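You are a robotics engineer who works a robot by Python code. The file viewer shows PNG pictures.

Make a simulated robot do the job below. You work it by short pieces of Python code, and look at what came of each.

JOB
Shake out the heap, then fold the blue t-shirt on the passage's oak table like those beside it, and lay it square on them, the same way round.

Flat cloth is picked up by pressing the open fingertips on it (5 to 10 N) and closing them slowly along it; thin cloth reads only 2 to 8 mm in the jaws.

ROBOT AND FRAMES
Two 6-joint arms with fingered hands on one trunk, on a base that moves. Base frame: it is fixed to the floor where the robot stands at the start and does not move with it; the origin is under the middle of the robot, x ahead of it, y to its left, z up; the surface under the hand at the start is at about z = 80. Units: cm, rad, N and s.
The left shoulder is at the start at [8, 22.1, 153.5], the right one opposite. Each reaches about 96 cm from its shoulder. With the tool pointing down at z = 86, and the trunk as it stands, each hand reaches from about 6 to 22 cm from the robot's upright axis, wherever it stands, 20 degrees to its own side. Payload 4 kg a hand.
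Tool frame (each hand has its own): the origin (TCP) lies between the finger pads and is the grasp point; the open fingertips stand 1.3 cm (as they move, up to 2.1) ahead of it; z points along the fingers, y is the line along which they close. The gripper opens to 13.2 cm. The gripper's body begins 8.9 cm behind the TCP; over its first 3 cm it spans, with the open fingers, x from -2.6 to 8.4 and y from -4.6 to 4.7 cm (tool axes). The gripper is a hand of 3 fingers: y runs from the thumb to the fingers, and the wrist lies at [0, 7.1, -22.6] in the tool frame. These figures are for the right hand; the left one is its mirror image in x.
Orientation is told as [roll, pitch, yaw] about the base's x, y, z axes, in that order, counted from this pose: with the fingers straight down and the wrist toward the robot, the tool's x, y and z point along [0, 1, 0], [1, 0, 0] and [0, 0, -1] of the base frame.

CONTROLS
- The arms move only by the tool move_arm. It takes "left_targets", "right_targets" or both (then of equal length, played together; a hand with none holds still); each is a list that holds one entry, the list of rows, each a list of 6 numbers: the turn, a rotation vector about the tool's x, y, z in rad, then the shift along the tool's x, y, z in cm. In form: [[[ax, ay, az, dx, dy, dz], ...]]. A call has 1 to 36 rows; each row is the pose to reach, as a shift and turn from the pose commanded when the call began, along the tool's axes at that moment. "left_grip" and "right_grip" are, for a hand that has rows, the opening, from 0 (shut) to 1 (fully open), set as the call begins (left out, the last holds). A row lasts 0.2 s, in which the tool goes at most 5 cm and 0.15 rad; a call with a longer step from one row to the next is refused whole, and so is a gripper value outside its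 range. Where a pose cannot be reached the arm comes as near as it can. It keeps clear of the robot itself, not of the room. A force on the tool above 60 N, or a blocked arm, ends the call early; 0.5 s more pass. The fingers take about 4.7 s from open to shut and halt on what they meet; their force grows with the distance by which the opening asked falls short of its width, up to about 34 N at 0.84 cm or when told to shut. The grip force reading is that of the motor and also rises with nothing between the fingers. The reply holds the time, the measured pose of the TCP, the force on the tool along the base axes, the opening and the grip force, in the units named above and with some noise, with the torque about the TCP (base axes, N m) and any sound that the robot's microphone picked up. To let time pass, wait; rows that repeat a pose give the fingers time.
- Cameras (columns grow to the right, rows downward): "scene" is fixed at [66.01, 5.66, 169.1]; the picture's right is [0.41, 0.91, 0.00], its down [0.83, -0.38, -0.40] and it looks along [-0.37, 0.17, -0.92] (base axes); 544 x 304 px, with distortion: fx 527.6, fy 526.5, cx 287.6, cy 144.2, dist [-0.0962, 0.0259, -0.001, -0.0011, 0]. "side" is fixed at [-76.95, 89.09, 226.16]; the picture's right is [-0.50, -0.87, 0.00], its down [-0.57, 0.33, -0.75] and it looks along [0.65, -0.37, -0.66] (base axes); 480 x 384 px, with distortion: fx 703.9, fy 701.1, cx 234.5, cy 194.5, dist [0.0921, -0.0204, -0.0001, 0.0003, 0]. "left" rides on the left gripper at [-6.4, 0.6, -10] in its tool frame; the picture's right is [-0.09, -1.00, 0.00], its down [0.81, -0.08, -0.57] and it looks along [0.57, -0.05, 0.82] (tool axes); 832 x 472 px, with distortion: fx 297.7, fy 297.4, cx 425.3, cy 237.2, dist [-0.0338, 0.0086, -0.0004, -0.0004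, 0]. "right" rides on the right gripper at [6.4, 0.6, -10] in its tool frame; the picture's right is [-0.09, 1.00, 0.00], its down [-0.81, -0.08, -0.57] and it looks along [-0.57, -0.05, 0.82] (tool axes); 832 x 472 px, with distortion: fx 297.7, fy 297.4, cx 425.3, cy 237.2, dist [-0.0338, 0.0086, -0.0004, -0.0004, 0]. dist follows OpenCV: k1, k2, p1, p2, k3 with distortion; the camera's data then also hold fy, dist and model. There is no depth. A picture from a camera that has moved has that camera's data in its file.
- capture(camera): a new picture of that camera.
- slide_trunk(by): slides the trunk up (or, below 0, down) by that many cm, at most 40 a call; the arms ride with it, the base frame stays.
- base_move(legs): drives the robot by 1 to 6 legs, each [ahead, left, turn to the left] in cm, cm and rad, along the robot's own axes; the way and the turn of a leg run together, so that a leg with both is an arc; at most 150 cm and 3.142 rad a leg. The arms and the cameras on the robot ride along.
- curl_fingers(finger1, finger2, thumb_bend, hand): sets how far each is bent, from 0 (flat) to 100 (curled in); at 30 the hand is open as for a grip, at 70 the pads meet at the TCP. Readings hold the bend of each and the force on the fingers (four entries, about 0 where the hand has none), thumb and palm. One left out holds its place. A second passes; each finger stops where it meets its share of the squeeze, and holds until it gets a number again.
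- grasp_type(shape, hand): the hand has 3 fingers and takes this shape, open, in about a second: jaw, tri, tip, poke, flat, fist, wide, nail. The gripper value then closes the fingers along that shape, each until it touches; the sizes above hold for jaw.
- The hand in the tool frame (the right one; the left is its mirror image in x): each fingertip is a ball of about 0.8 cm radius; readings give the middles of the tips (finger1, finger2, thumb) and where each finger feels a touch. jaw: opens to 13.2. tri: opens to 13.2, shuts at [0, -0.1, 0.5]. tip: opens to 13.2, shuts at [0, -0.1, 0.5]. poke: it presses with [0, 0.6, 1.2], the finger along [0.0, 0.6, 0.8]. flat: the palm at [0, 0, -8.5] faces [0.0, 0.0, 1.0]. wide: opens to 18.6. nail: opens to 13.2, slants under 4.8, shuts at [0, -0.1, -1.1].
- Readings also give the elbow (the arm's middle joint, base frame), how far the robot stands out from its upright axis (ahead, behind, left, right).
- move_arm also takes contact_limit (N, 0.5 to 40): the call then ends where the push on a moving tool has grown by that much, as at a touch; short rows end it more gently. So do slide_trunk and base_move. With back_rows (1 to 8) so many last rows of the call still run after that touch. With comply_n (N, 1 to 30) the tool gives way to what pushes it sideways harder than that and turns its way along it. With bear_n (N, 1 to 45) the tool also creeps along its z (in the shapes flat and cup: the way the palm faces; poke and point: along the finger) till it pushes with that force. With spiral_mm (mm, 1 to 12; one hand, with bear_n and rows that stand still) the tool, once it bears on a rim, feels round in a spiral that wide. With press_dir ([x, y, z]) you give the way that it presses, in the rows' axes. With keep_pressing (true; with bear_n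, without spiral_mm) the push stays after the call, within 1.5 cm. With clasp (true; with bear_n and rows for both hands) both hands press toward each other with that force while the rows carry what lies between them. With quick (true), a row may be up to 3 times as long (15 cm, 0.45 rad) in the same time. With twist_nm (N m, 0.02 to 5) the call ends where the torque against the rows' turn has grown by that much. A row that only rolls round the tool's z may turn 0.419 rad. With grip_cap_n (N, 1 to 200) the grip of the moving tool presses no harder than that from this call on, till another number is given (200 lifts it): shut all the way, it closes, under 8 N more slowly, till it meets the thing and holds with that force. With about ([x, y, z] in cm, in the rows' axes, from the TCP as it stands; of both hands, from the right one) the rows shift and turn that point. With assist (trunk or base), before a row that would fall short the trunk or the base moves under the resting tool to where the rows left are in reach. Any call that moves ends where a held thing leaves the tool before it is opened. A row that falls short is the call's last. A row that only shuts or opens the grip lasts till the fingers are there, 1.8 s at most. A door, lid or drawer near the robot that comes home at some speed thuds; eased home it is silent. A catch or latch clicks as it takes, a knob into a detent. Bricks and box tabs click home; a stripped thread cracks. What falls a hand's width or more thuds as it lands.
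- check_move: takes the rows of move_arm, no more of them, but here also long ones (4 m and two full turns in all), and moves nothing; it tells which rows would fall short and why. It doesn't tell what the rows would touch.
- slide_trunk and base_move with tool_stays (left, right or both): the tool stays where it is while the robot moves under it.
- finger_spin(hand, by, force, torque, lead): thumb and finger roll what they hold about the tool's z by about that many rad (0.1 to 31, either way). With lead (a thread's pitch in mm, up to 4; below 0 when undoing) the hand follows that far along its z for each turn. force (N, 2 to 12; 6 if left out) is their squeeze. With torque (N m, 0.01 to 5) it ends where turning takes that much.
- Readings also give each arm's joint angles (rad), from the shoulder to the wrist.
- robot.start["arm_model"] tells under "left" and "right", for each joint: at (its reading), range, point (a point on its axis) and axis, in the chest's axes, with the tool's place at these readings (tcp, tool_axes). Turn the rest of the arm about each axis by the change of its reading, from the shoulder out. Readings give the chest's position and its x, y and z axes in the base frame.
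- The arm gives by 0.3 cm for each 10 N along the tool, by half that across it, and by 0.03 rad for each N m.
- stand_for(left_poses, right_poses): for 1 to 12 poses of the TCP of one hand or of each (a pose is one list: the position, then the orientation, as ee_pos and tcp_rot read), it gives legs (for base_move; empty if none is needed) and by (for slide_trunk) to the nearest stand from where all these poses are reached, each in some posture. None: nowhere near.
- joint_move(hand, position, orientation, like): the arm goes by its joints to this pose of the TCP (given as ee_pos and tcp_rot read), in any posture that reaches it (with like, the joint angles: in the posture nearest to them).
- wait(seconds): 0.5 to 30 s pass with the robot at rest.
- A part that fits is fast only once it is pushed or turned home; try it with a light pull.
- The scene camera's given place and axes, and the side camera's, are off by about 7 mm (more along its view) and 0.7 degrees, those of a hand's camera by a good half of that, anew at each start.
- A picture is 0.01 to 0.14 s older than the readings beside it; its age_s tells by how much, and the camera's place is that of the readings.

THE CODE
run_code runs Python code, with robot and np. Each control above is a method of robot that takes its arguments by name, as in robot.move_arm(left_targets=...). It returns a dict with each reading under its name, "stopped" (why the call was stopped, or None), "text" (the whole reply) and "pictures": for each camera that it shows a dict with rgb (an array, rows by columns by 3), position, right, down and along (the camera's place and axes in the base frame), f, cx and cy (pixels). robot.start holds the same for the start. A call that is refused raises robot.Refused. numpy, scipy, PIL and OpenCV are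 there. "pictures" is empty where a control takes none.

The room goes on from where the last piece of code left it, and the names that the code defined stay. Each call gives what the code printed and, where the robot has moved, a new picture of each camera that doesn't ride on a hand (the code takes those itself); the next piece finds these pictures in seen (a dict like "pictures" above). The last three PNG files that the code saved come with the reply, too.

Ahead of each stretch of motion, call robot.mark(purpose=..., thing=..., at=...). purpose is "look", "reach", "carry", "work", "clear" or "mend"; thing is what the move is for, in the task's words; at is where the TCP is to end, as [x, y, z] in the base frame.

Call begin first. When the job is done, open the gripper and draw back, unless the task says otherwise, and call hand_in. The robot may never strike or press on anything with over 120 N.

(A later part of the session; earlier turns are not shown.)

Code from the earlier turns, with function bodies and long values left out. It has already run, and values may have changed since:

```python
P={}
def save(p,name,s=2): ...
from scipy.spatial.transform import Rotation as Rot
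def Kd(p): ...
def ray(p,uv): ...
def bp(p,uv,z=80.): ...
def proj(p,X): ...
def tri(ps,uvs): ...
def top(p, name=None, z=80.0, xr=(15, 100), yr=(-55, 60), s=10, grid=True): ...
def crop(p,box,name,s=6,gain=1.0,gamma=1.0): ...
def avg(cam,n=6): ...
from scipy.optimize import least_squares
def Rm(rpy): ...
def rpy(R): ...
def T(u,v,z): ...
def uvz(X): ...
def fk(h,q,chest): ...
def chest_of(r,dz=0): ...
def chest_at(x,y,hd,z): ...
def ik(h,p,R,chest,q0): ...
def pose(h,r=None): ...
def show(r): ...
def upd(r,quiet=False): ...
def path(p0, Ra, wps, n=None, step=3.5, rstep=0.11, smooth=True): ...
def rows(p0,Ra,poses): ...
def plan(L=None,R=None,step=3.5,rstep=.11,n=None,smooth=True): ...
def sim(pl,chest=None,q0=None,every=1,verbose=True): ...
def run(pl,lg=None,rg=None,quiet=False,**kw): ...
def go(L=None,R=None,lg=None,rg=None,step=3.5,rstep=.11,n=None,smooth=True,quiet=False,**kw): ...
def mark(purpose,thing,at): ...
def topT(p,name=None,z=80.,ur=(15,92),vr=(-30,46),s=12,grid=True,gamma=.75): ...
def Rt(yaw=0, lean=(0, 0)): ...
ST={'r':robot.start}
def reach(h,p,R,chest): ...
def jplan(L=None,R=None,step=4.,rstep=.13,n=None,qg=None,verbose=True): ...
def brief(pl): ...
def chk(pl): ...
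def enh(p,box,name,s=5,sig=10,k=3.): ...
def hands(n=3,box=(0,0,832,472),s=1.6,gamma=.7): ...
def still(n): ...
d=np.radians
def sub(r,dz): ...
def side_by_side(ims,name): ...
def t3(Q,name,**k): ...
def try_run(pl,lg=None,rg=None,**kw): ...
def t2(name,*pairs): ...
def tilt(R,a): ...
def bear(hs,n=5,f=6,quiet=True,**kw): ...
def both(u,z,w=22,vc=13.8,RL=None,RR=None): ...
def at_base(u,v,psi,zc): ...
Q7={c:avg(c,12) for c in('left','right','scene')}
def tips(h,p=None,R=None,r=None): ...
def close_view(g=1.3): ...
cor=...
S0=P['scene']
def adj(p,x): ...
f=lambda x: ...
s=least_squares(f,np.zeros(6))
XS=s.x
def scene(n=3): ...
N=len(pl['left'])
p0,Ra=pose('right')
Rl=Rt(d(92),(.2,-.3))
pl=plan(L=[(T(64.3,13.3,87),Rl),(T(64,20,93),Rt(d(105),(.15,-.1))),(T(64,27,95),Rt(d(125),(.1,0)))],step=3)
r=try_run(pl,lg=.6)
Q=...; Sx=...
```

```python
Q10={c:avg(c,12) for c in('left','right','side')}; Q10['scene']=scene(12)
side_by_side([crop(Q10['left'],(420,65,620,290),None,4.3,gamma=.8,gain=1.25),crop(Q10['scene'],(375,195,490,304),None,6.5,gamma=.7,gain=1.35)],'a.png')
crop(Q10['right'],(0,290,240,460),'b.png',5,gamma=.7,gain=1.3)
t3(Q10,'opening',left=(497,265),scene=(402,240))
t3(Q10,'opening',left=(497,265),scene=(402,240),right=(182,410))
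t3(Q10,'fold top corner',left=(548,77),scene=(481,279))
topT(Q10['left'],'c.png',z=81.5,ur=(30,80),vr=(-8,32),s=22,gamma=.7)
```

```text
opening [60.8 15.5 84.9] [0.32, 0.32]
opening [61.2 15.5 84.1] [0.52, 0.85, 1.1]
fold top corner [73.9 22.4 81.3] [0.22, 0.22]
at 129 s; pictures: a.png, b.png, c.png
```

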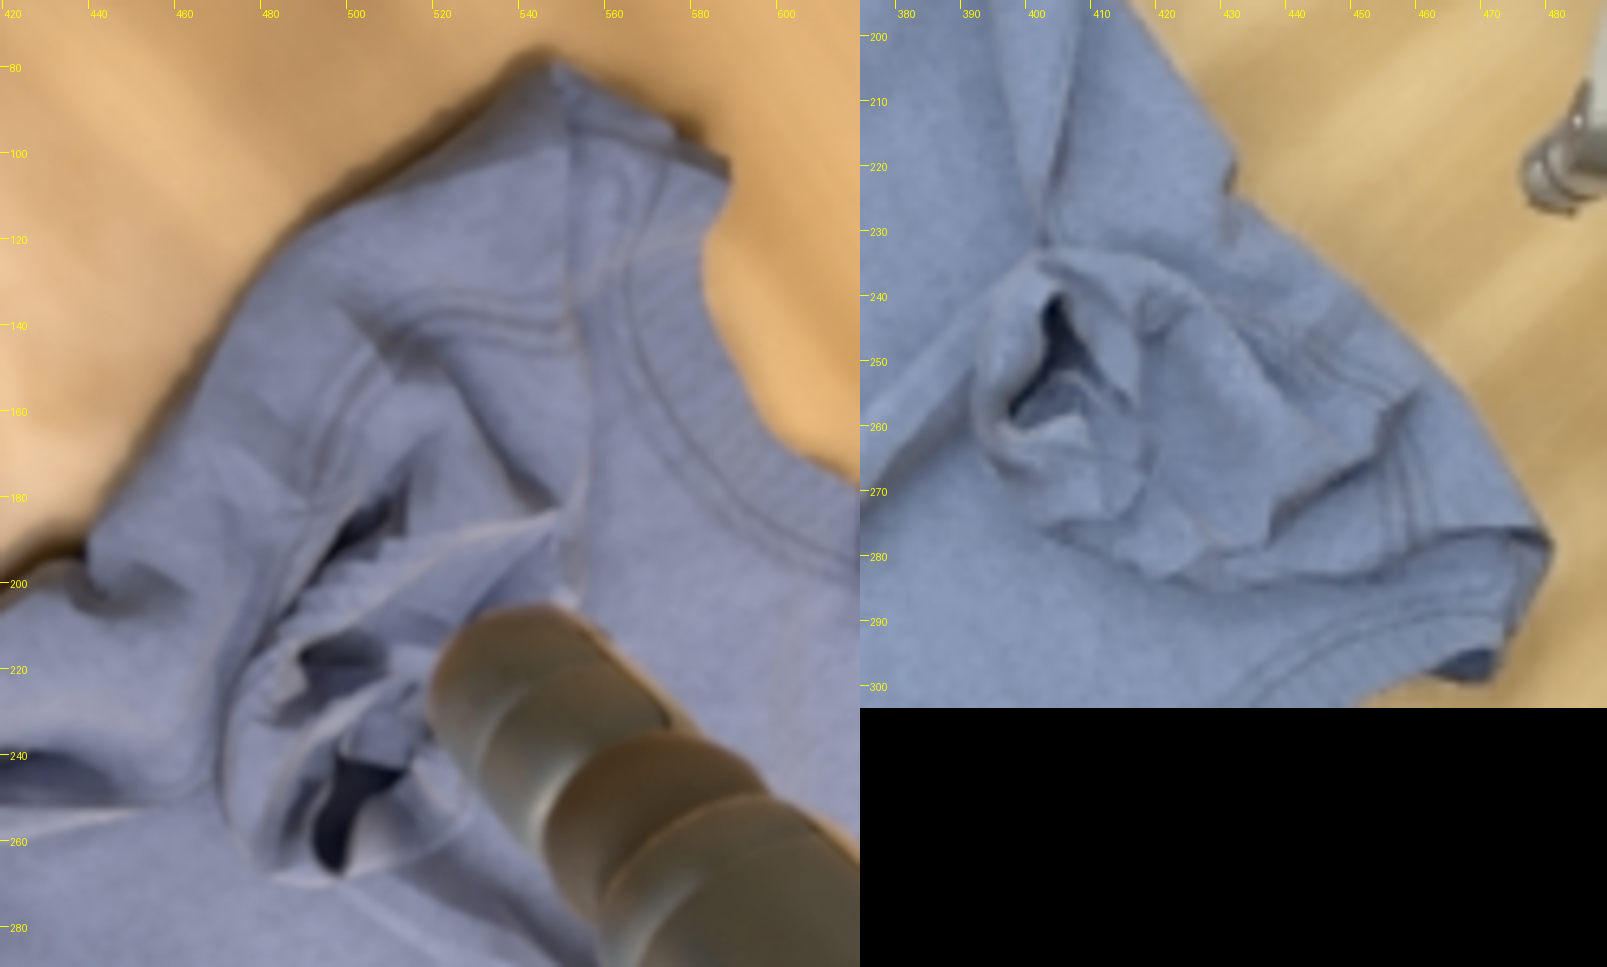

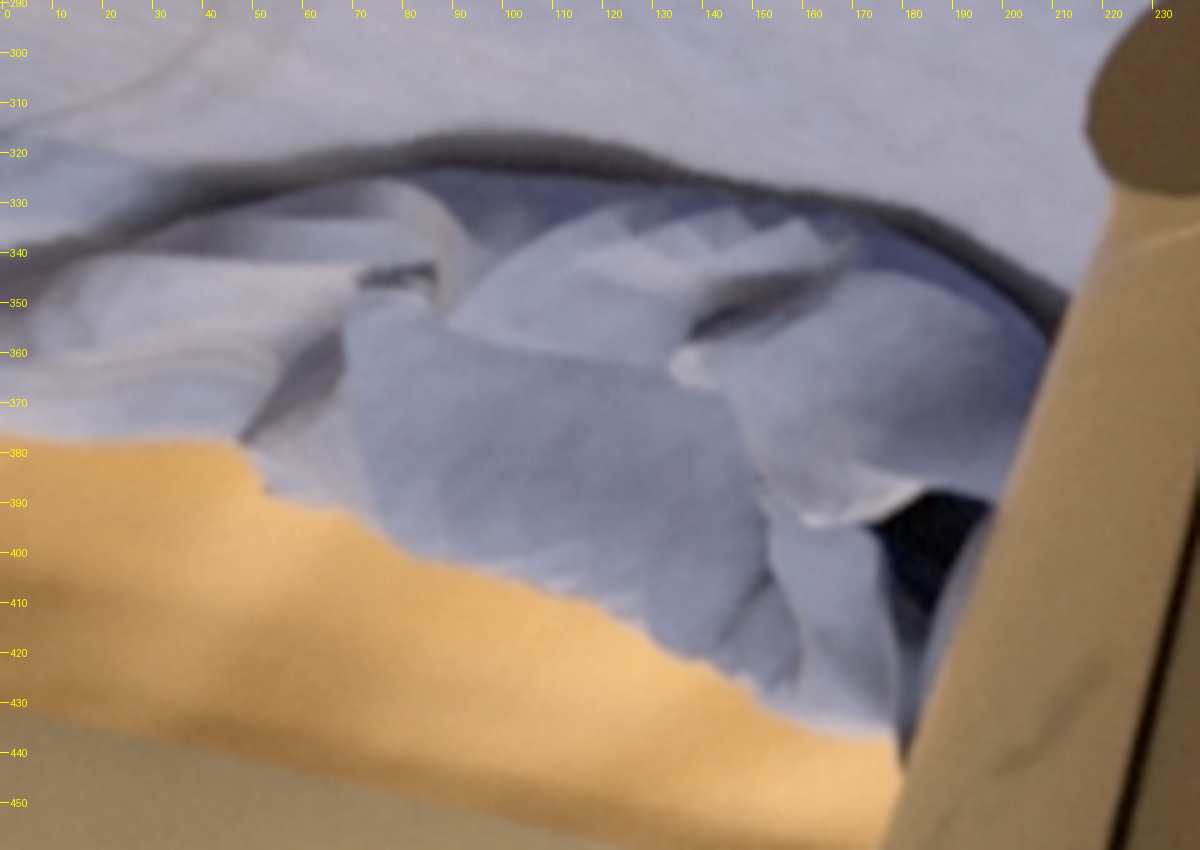

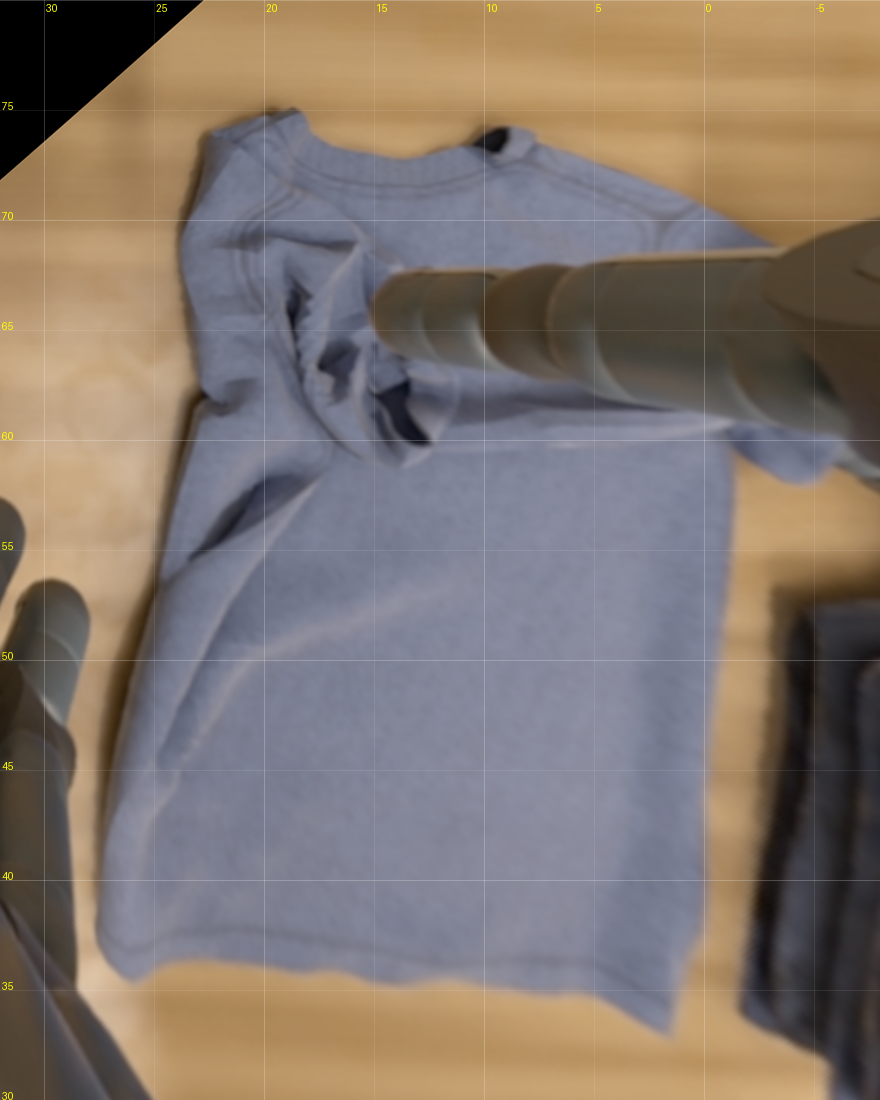

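```python
for yw in (145,150,155,160):
    q,e=ik('left',T(61,8.5,81.7),Rt(d(yw)),chest_of(ST['r']),[0,.3,0,1.5,.2,-1.2,2.7]); print(yw,round(e,2),q.round(2))
Rst=Rt(d(152))
pl=plan(L=[(T(62,13,91),Rt(d(145))),(T(61,8,85.5),Rst),(T(61,8,81.95),Rst)],step=2.6); sim(pl)
mark('mend','pleat in the blue t-shirt',T(61,8,81.7))
r=try_run(pl,lg=.52)
if r:
    r=bear(['left'],4,4.5); print(r['left_ee_pos'],r['left_force'],tips('left'))
    Q=hands(3)
```

```text
145 0.0 [-0.34  0.31  0.    1.41  0.2  -1.05  2.83]
150 0.0 [-0.35  0.3   0.    1.42  0.13 -1.04  2.94]
155 0.76 [-0.35  0.3   0.    1.42  0.1  -1.03  3.  ]
160 2.34 [-0.33  0.3   0.    1.42  0.12 -1.02  3.  ]
left maxerr 0.07 last 0.00 jump 0.09 q [-0.36  0.31  0.    1.42  0.09 -1.04  3.  ] elbow zmin 102.9 v 23.5 29.2 wrist u max 57.4 v 11.3 29.8 zmin 104.5
left pos [56.69, 23.72, 81.97] uvz [60.9  7.9 82. ] rot [0.0, 0.0, 2.916] F [-0.3, 1.0, 1.9] gap 6.8 gF 0.0 q [-0.37  0.3   0.    1.44  0.09 -1.04  3.  ]
right pos [60.28, 11.46, 82.44] uvz [61.2 -4.9 82.4] rot [0.0, -0.005, -1.965] F [-0.5, -0.8, 0.2] gap 0.0 gF 33.8 q [-0.1   0.27  0.    1.49  0.5  -1.28  2.31]
t 131.9 stopped None chest [-0.67, 6.94, 137.45] [-1.28, 7.02, 0.268]
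  > left joints allow a turn about the tool's z of: [2.269, 0.0]
[56.67, 23.77, 81.77] [-1.1, 1.2, 1.5] [[57.7 11.  81.3]
 [56.7  8.9 81.2]
 [64.6  6.  81.4]]
at 133 s; pictures: scene, side, a.png, b.png
```

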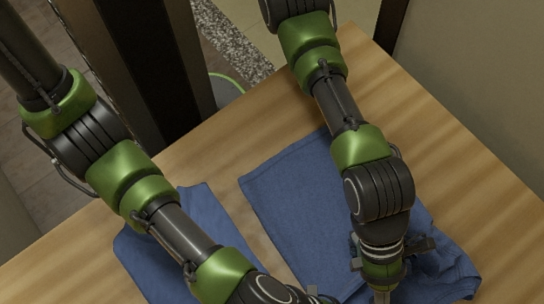

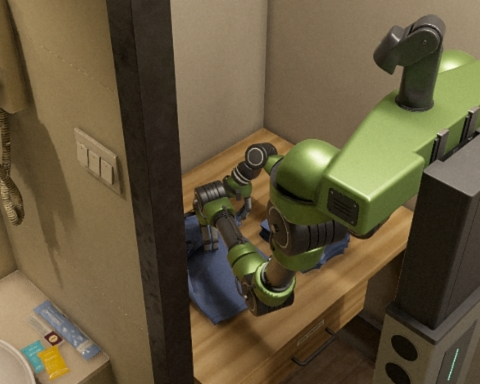

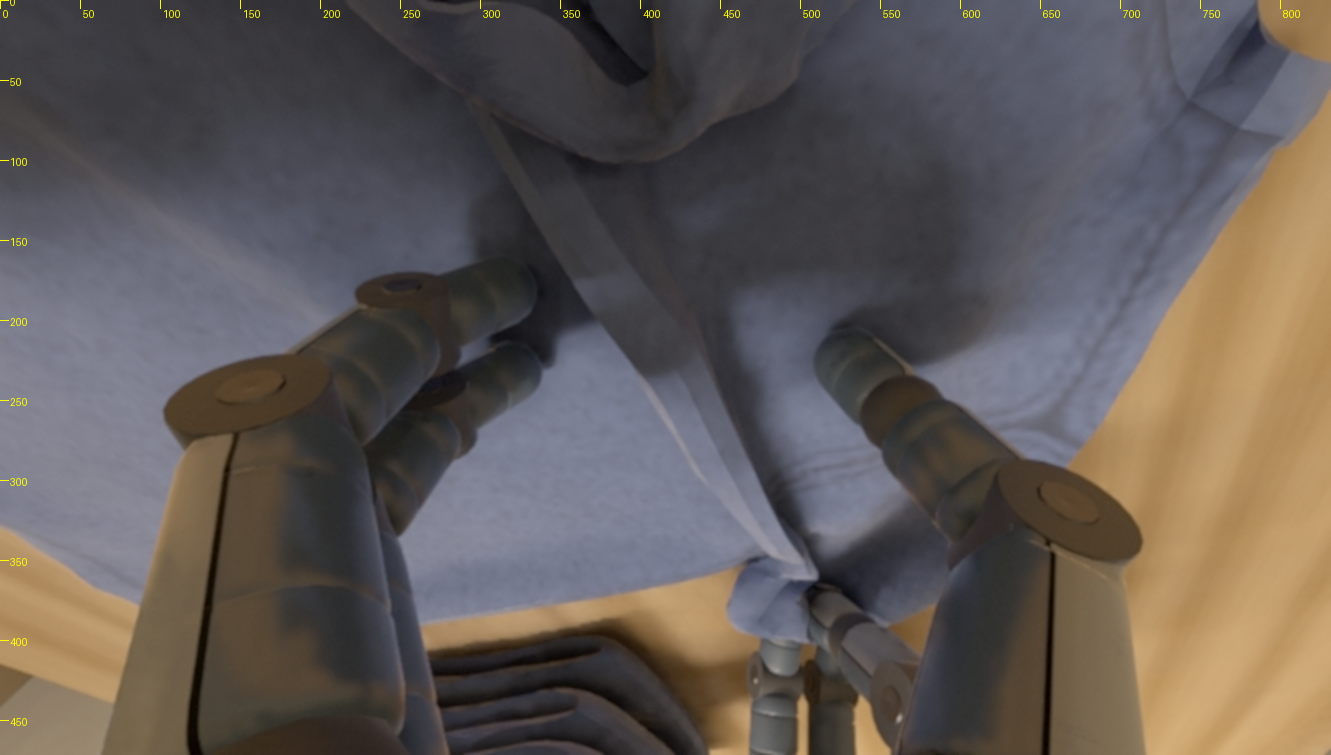

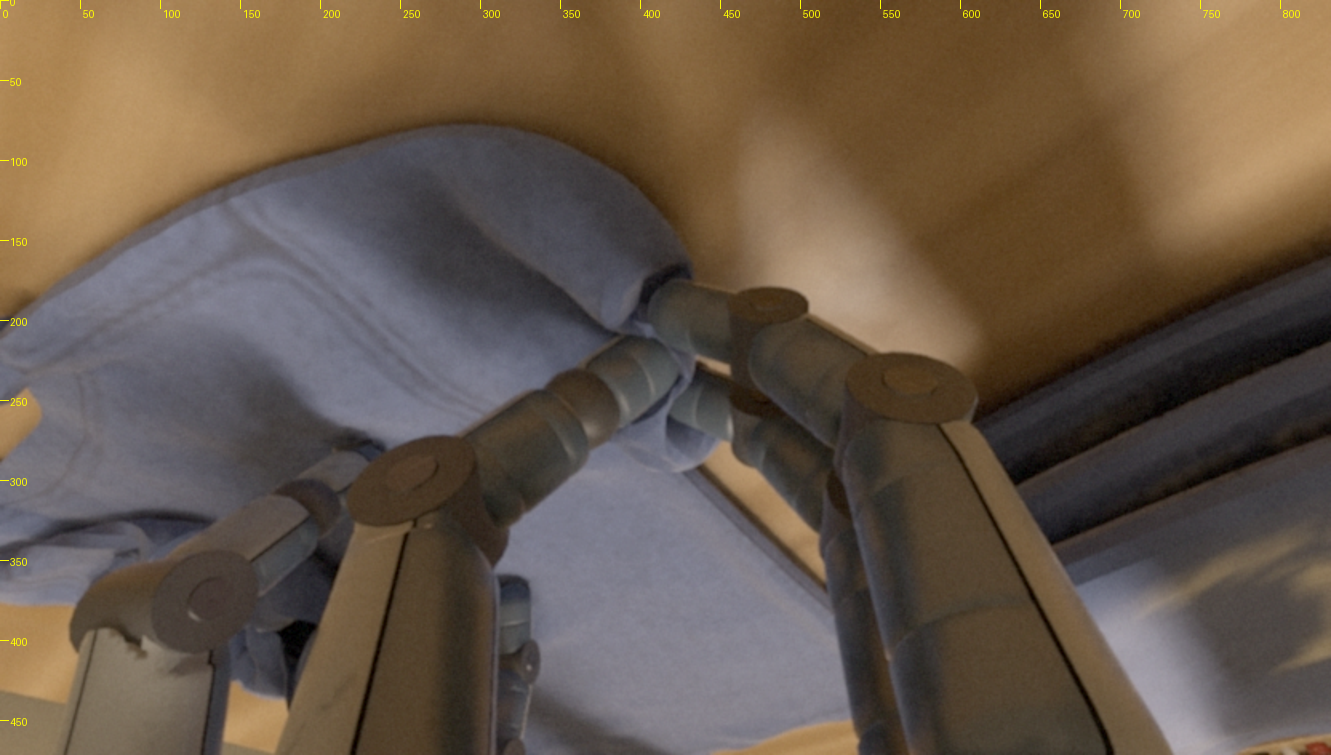

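```python
mark('mend','pleat in the blue t-shirt',T(61,8,81.5))
r=upd(robot.move_arm(left_targets=[[[-.015,0,0,0,0,.2],[-.015,0,0,0,0,.36],[-.015,0,0,0,0,.36]]]),True); print(r['left_ee_pos'],r['left_force'])
r=upd(robot.move_arm(left_targets=still(8),left_grip=.9))
Q=hands(3); Sx=scene(); topT(Sx,'c.png',z=81)
```

```text
[56.72, 23.75, 81.54] [-1.1, 2.7, 5.3]
left pos [56.76, 23.72, 81.56] uvz [61.   7.9 81.6] rot [-0.002, -0.014, 2.917] F [-1.1, 1.7, 3.1] gap 9.38 gF 1.2 q [-0.37  0.31  0.    1.42  0.09 -1.04  3.  ]
right pos [60.27, 11.47, 82.45] uvz [61.2 -4.8 82.4] rot [0.0, -0.007, -1.965] F [-0.2, -1.2, 0.1] gap 0.0 gF 33.7 q [-0.1   0.27  0.    1.49  0.5  -1.28  2.31]
t 136.6 stopped None chest [-0.69, 6.95, 137.45] [-1.28, 7.02, 0.268]
  > left joints allow a turn about the tool's z of: [5.934, 0.0]
at 137 s; pictures: scene, side, a.png, b.png, c.png
```

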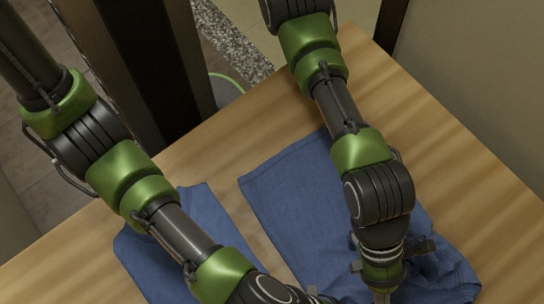

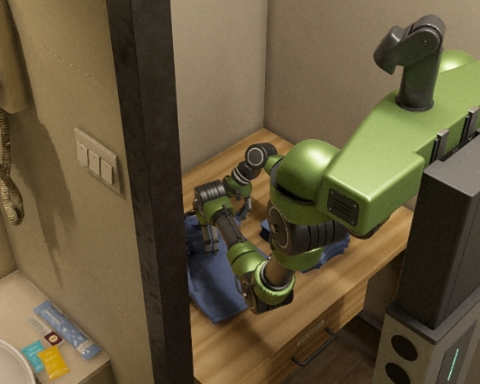

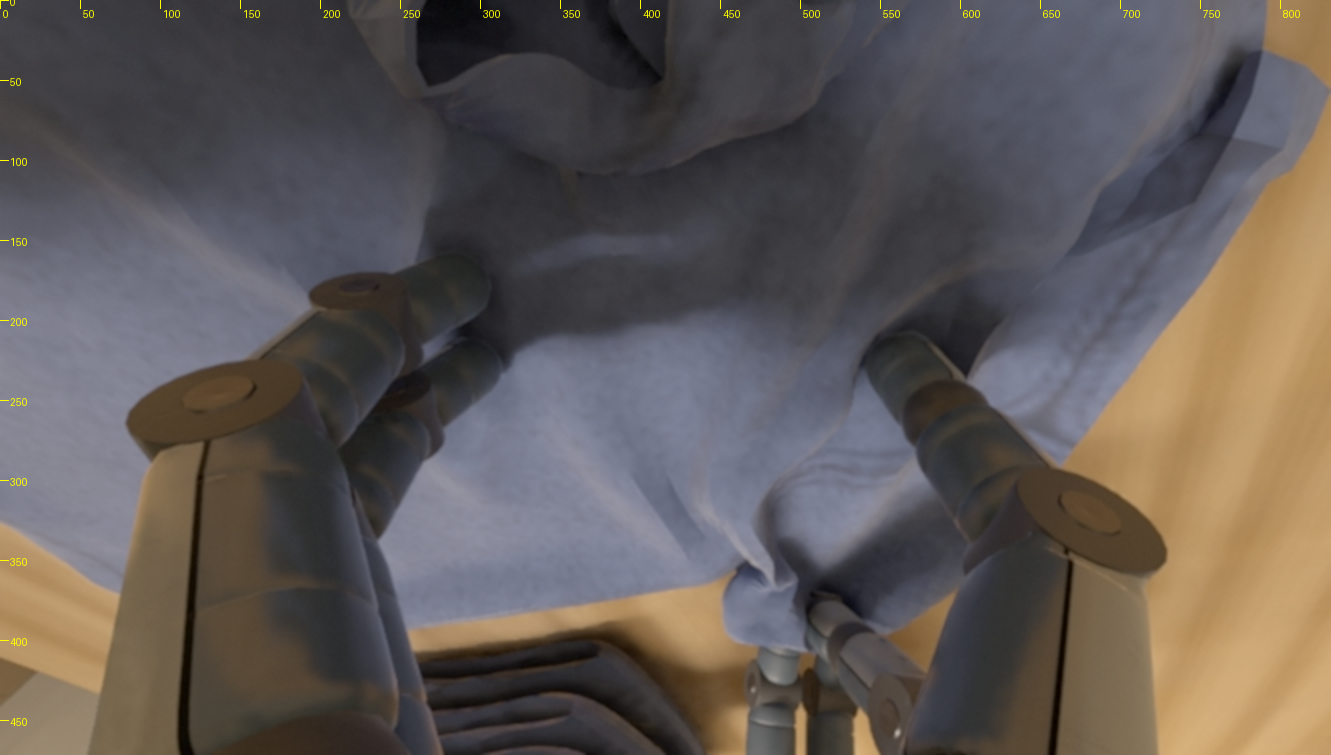

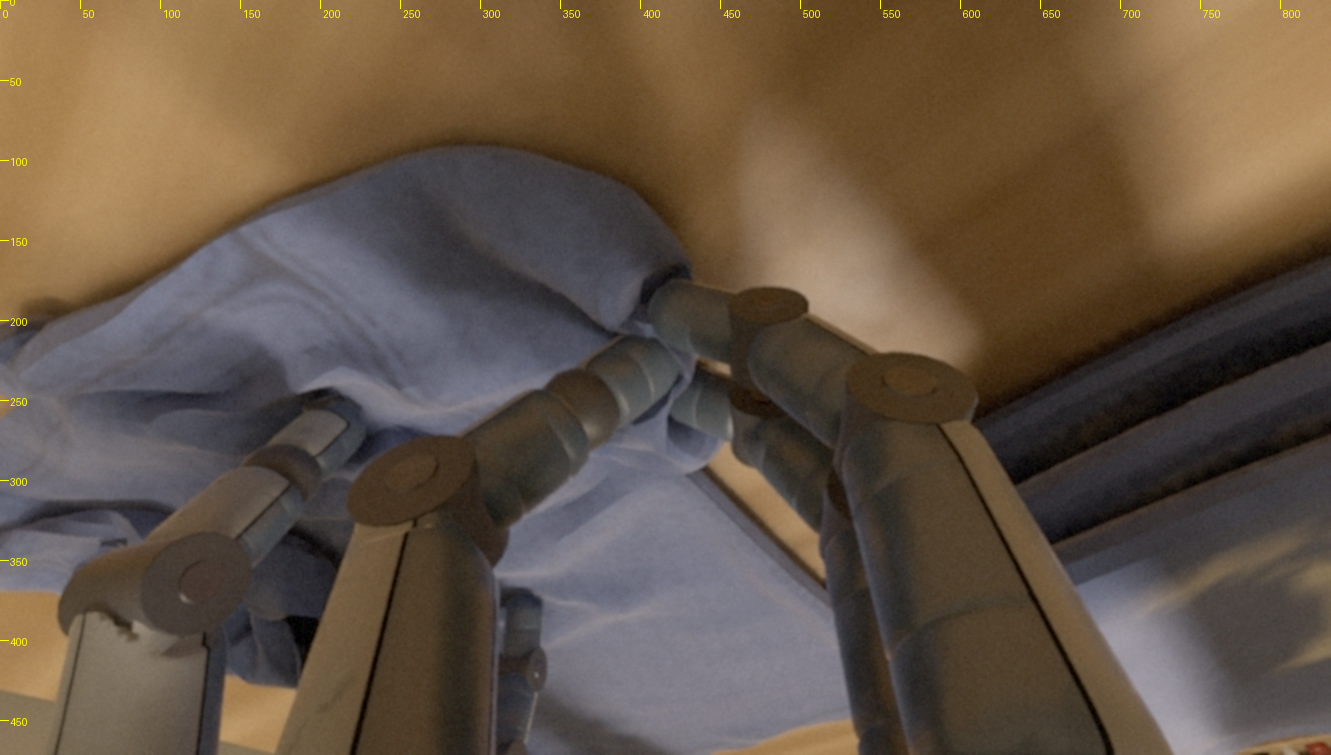

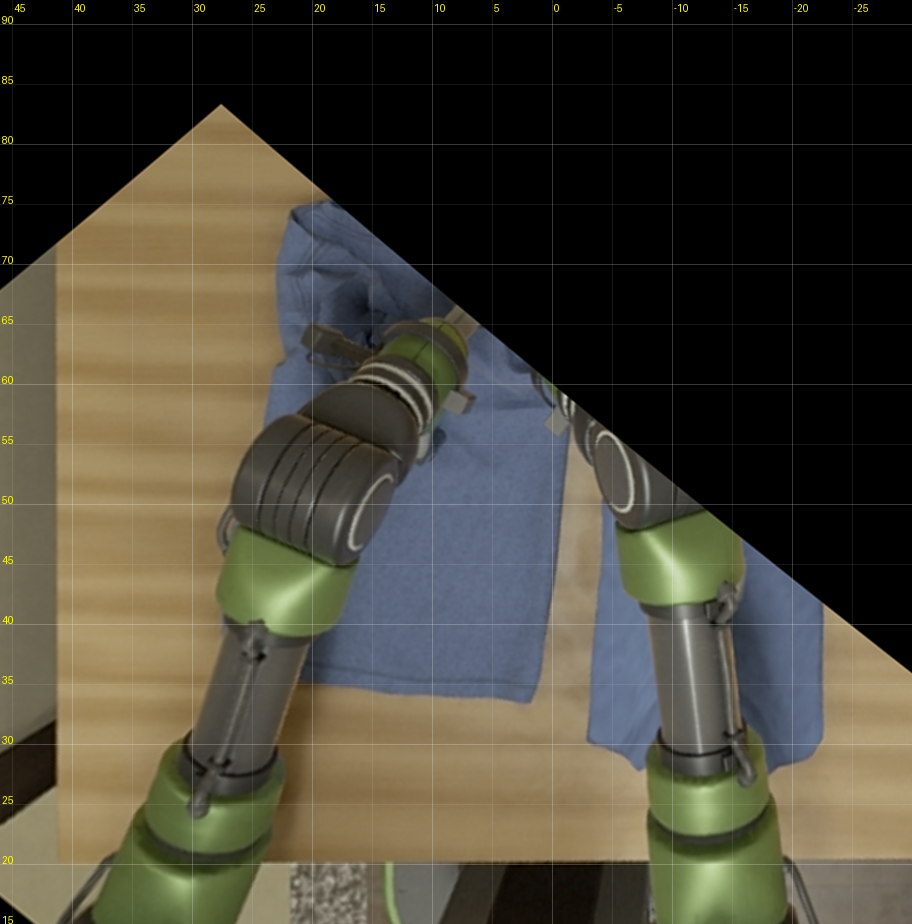

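```python
pl=plan(L=[(T(61,8,85),Rt(d(149))),(T(62.5,13,89.5),Rt(d(147))),(T(66,20,89),Rt(d(147)))],step=2.6); sim(pl)
mark('mend','left sleeve of the blue t-shirt',T(66,20,89))
r=try_run(pl,lg=.7)
r=upd(robot.move_arm(left_targets=still(1),left_grip=.25),True)
Q11={c:avg(c,8) for c in('left','right')}; Q11['scene']=scene(8)
crop(Q11['left'],(200,0,832,472),'a.png',2.2,gamma=.8,gain=1.25); crop(Q11['right'],(0,60,500,460),'b.png',2.4,gamma=.7,gain=1.2)
topT(Q11['left'],'c.png',z=82.5,ur=(50,80),vr=(-8,28),s=26,gamma=.7)
```

```text
left maxerr 0.00 last 0.00 jump 0.06 q [-0.1   0.4   0.    1.49  0.32 -1.26  2.67] elbow zmin 103.1 v 23.5 27.1 wrist u max 60.1 v 11.4 23.9 zmin 106.5
left pos [56.7, 25.0, 86.72] uvz [61.3  9.2 86.7] rot [0.0, 0.005, 2.855] F [-0.7, 0.9, 1.1] gap 9.24 gF 0.1 q [-0.34  0.31  0.    1.56  0.15 -1.18  2.92]
right pos [60.27, 11.48, 82.44] uvz [61.2 -4.8 82.4] rot [0.0, -0.007, -1.965] F [-0.5, -0.8, 0.4] gap 0.0 gF 34.0 q [-0.1   0.27  0.    1.49  0.5  -1.28  2.31]
t 137.6 stopped stopped in row 3 (left hand): the held thing left the tool; the commanded pose is now the measured one chest [-0.67, 6.97, 137.45] [-1.28, 7.01, 0.268]
  > left joints allow a turn about the tool's z of: [1.745, 0.0]
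  > stopped in row 3 (left hand): the held thing left the tool; the commanded pose is now the measured one
at 139 s; pictures: scene, side, a.png, b.png, c.png
```

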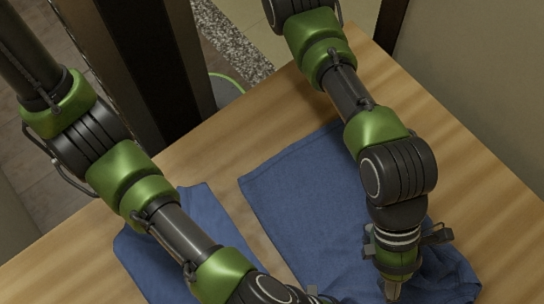

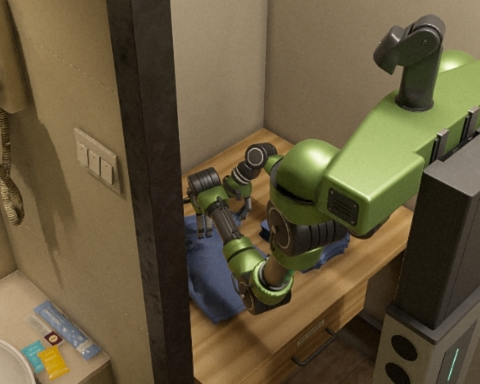

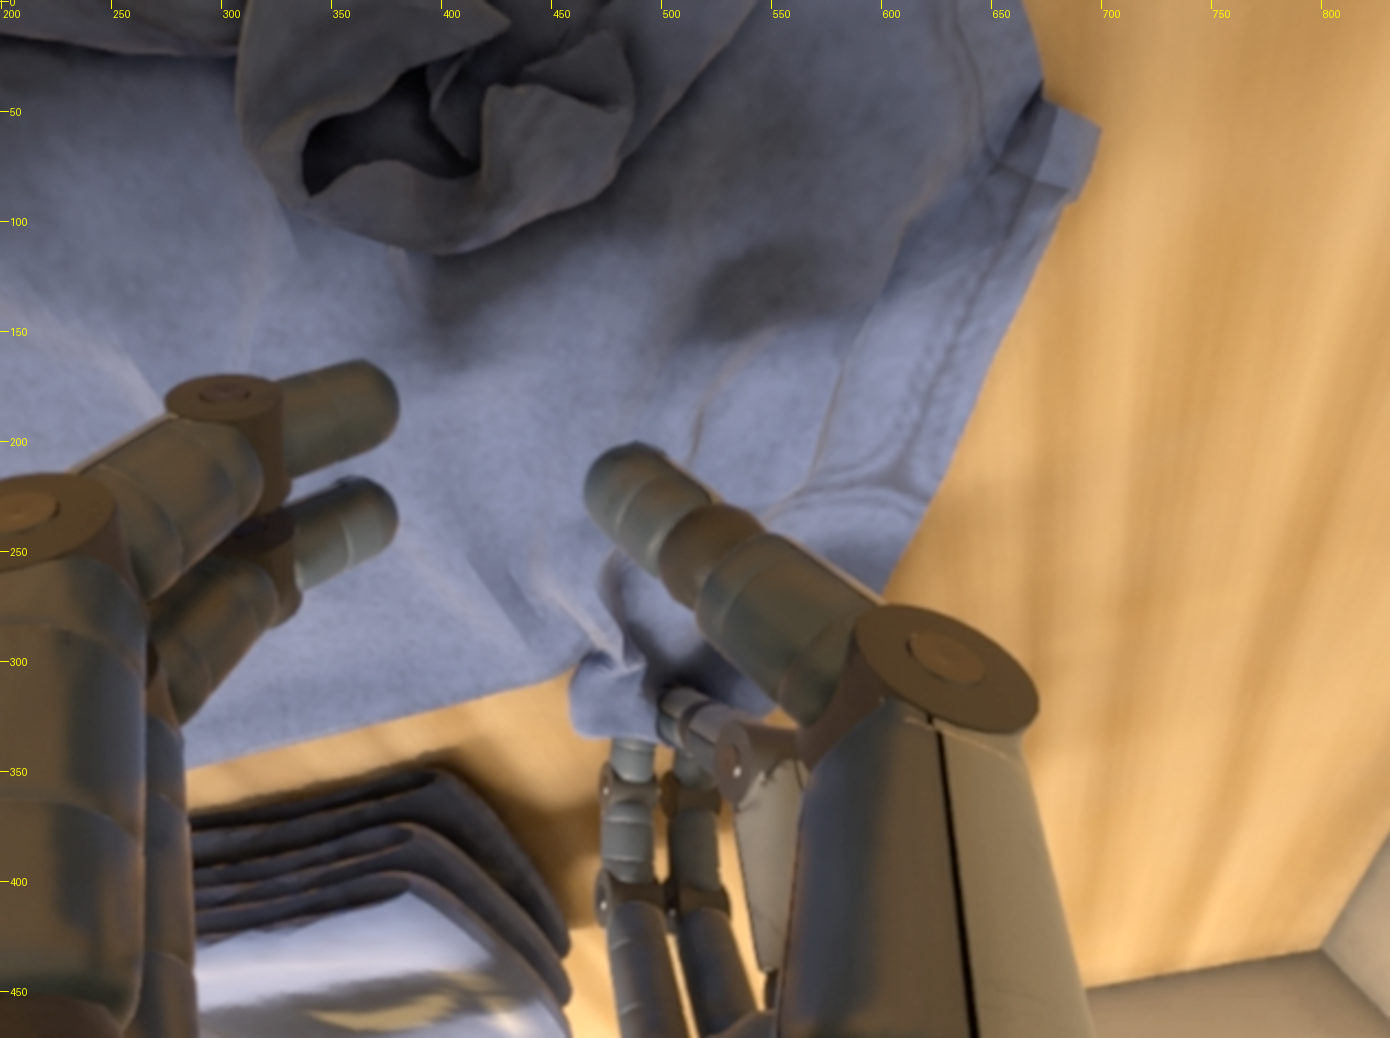

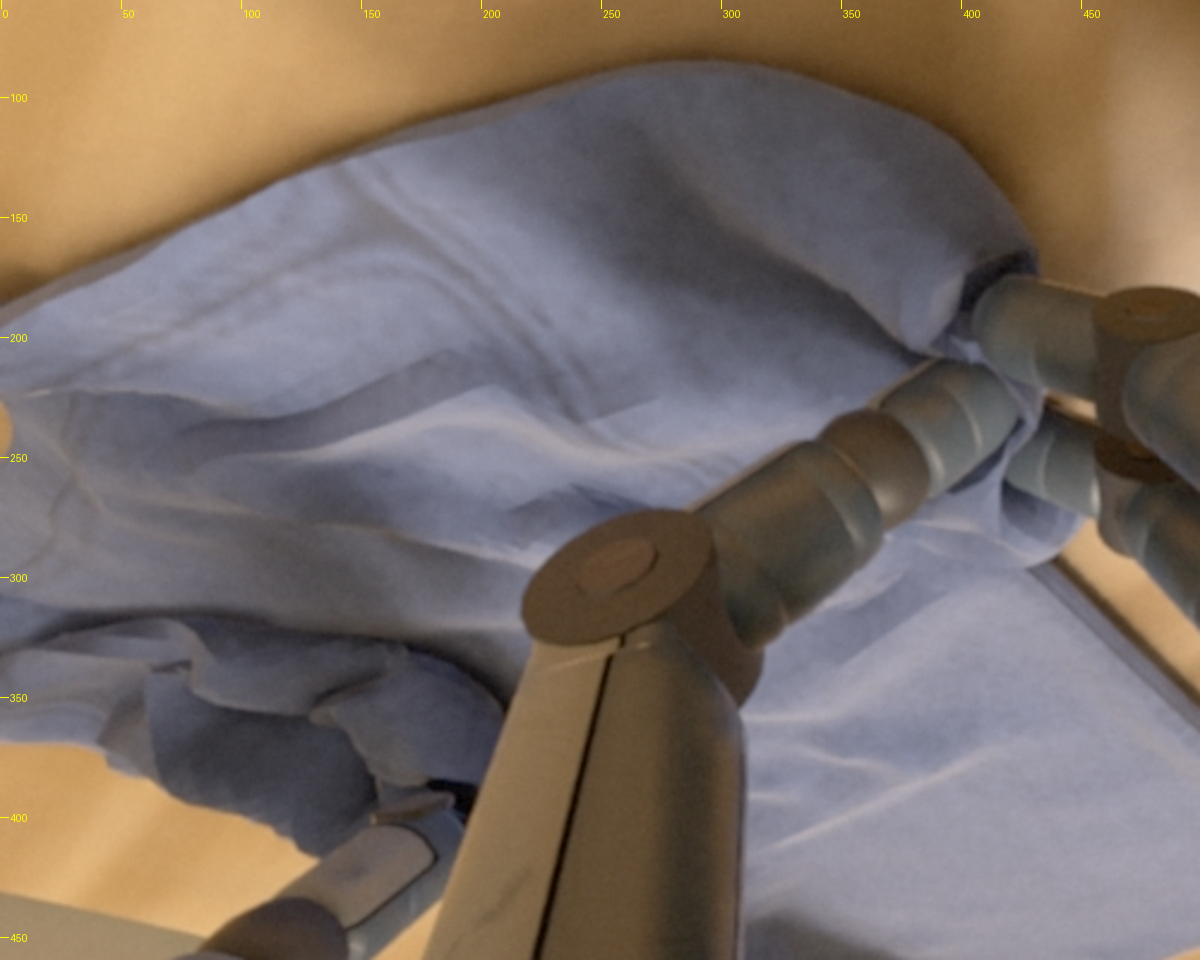

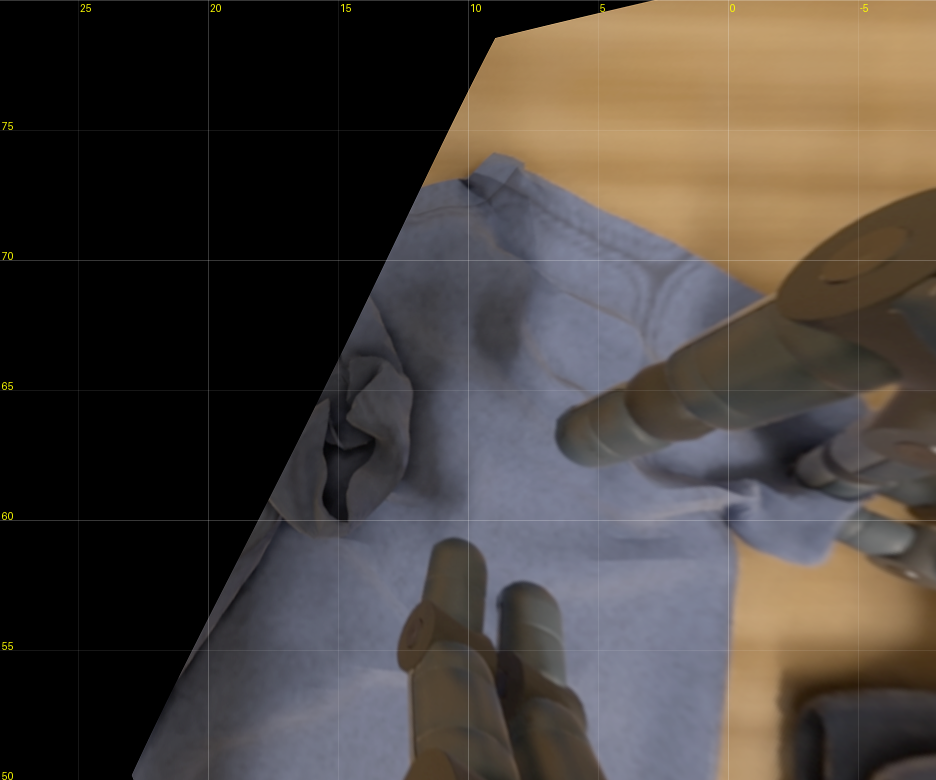

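```python
Rk=Rt(d(147))
pl=plan(L=[(T(63,14,88.5),Rk),(T(65.3,20.5,87),Rk),(T(65.3,20,83.3),Rk)],step=2.4)
mark('mend','left sleeve of the blue t-shirt',T(61,8,82.6))
r=try_run(pl,quiet=True)
pl=plan(L=[(T(64.8,18.5,82.9),Rk),(T(62.5,12,82.6),Rk),(T(61,8,82.6),Rk)],step=1.1)
r=try_run(pl)
Q=hands(3); Sx=scene(); topT(Sx,'c.png',z=81.3)
```

```text
left pos [56.72, 23.8, 82.58] uvz [61.   8.  82.6] rot [-0.007, 0.002, 2.827] F [-0.4, 1.7, 2.1] gap 3.25 gF 0.0 q [-0.36  0.3   0.    1.46  0.16 -1.07  2.89]
right pos [60.27, 11.47, 82.44] uvz [61.2 -4.8 82.4] rot [0.0, -0.007, -1.965] F [-0.3, -0.8, 0.5] gap 0.0 gF 33.9 q [-0.1   0.27  0.    1.49  0.5  -1.28  2.31]
t 144.5 stopped None chest [-0.68, 6.95, 137.45] [-1.28, 7.02, 0.268]
  > left joints allow a turn about the tool's z of: [2.094, 0.0]
at 145 s; pictures: scene, side, a.png, b.png, c.png
```

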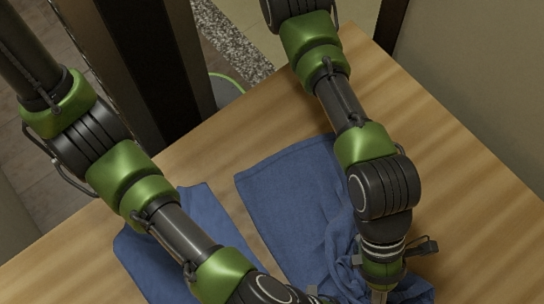

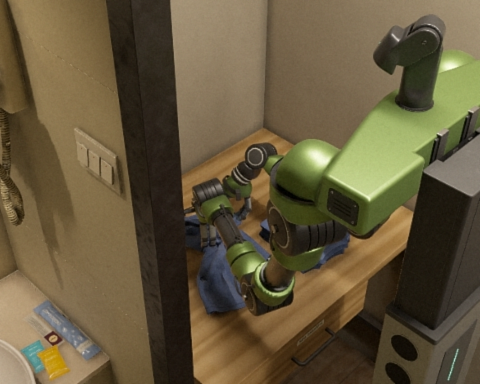

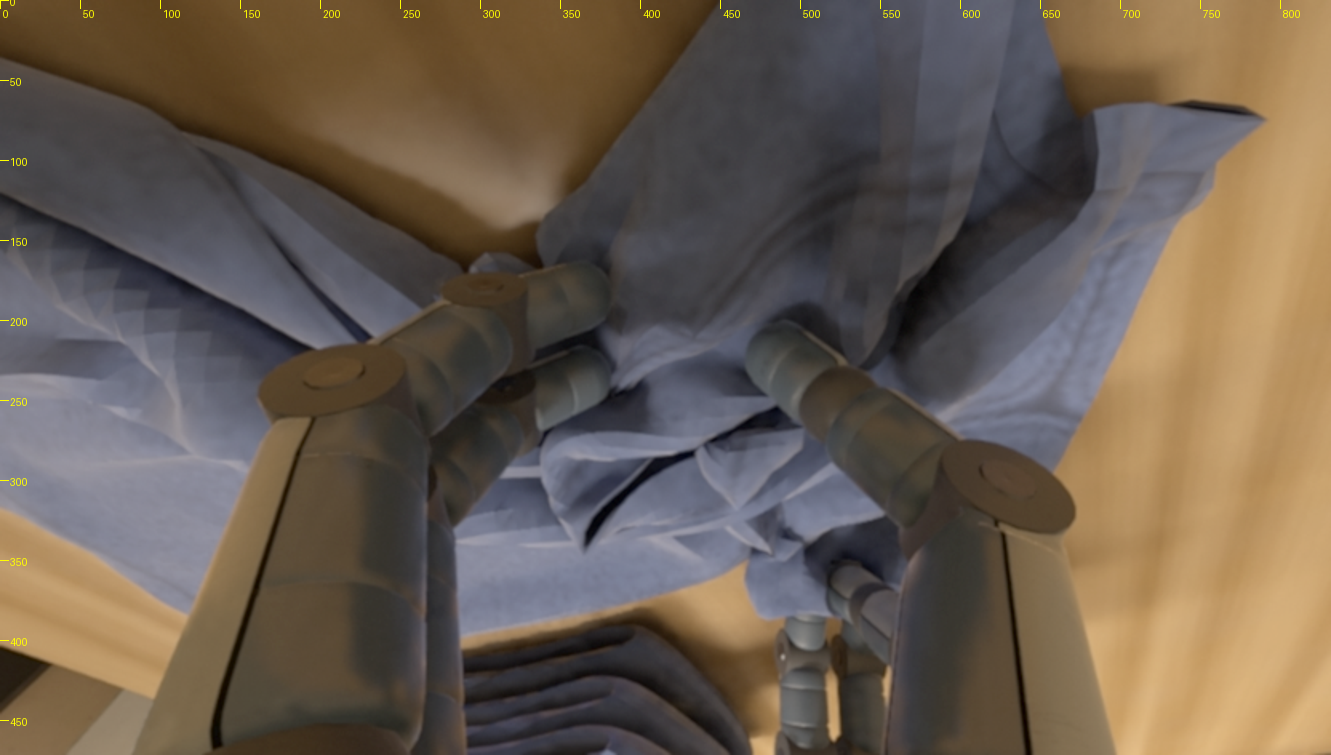

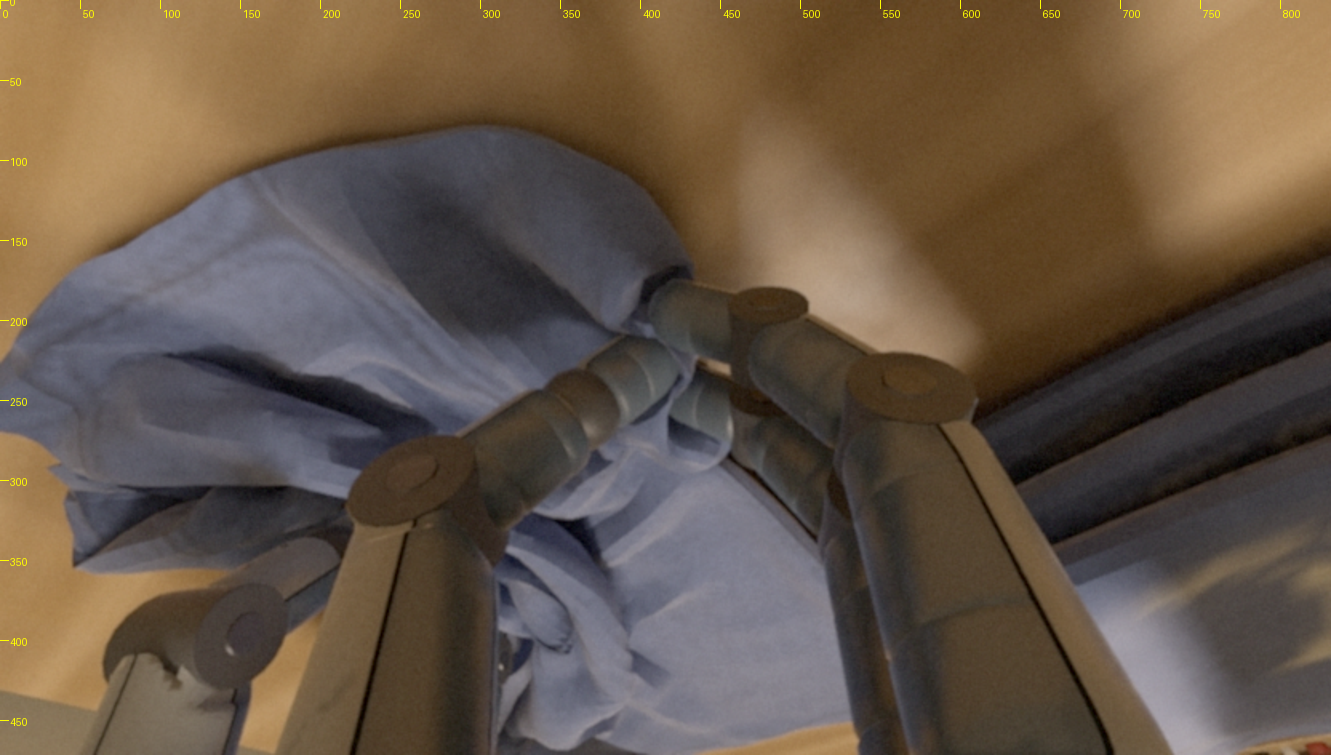

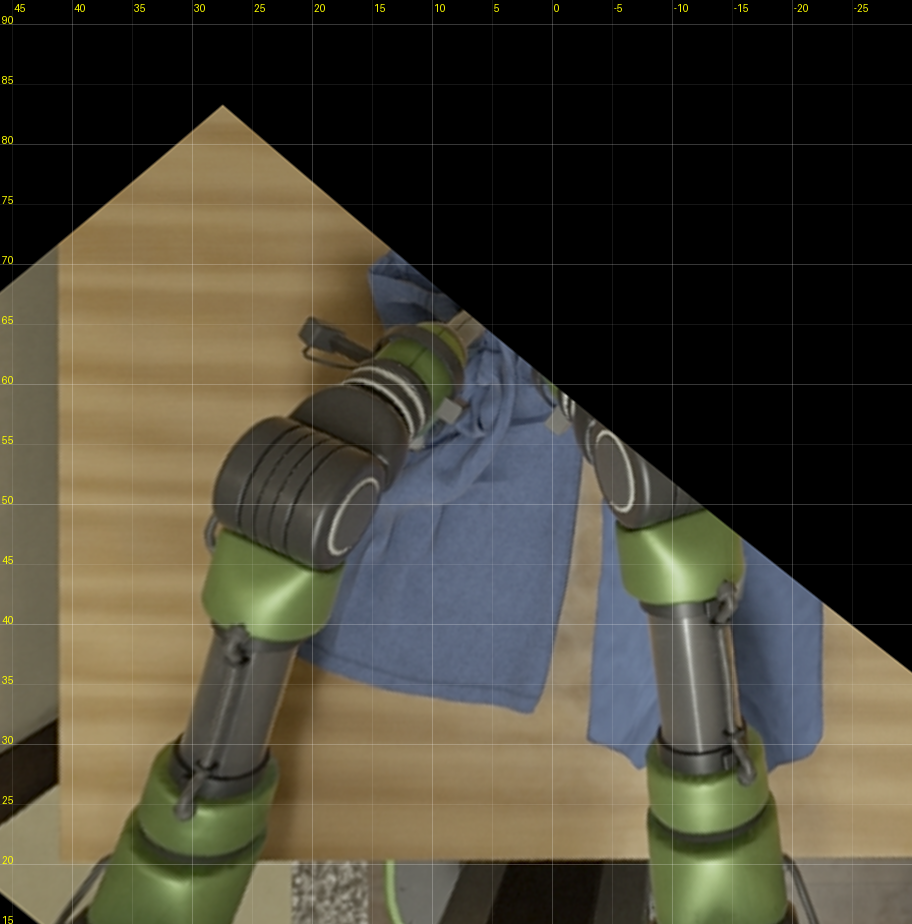

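```python
mark('mend','left side of the blue t-shirt',T(65.6,20.6,82.6))
pl=plan(L=[(T(62.5,12,82.55),Rk),(T(65.6,20.6,82.55),Rk)],step=1.1)
r=try_run(pl)
Q=hands(3); Sx=scene(); topT(Sx,'c.png',z=81.3)
```

```text
left pos [57.81, 37.22, 82.46] uvz [65.6 20.6 82.5] rot [0.002, 0.0, 2.836] F [-1.0, 0.5, 1.8] gap 3.25 gF 0.0 q [-0.09  0.35  0.    1.38  0.34 -1.11  2.6 ]
right pos [60.27, 11.5, 82.44] uvz [61.2 -4.8 82.4] rot [0.0, -0.007, -1.965] F [-0.3, -1.0, 0.2] gap 0.0 gF 34.1 q [-0.1   0.27  0.    1.49  0.5  -1.28  2.31]
t 147.9 stopped None chest [-0.66, 7.0, 137.45] [-1.28, 7.02, 0.268]
  > left joints allow a turn about the tool's z of: [5.76, -0.175]
at 148 s; pictures: scene, side, a.png, b.png, c.png
```

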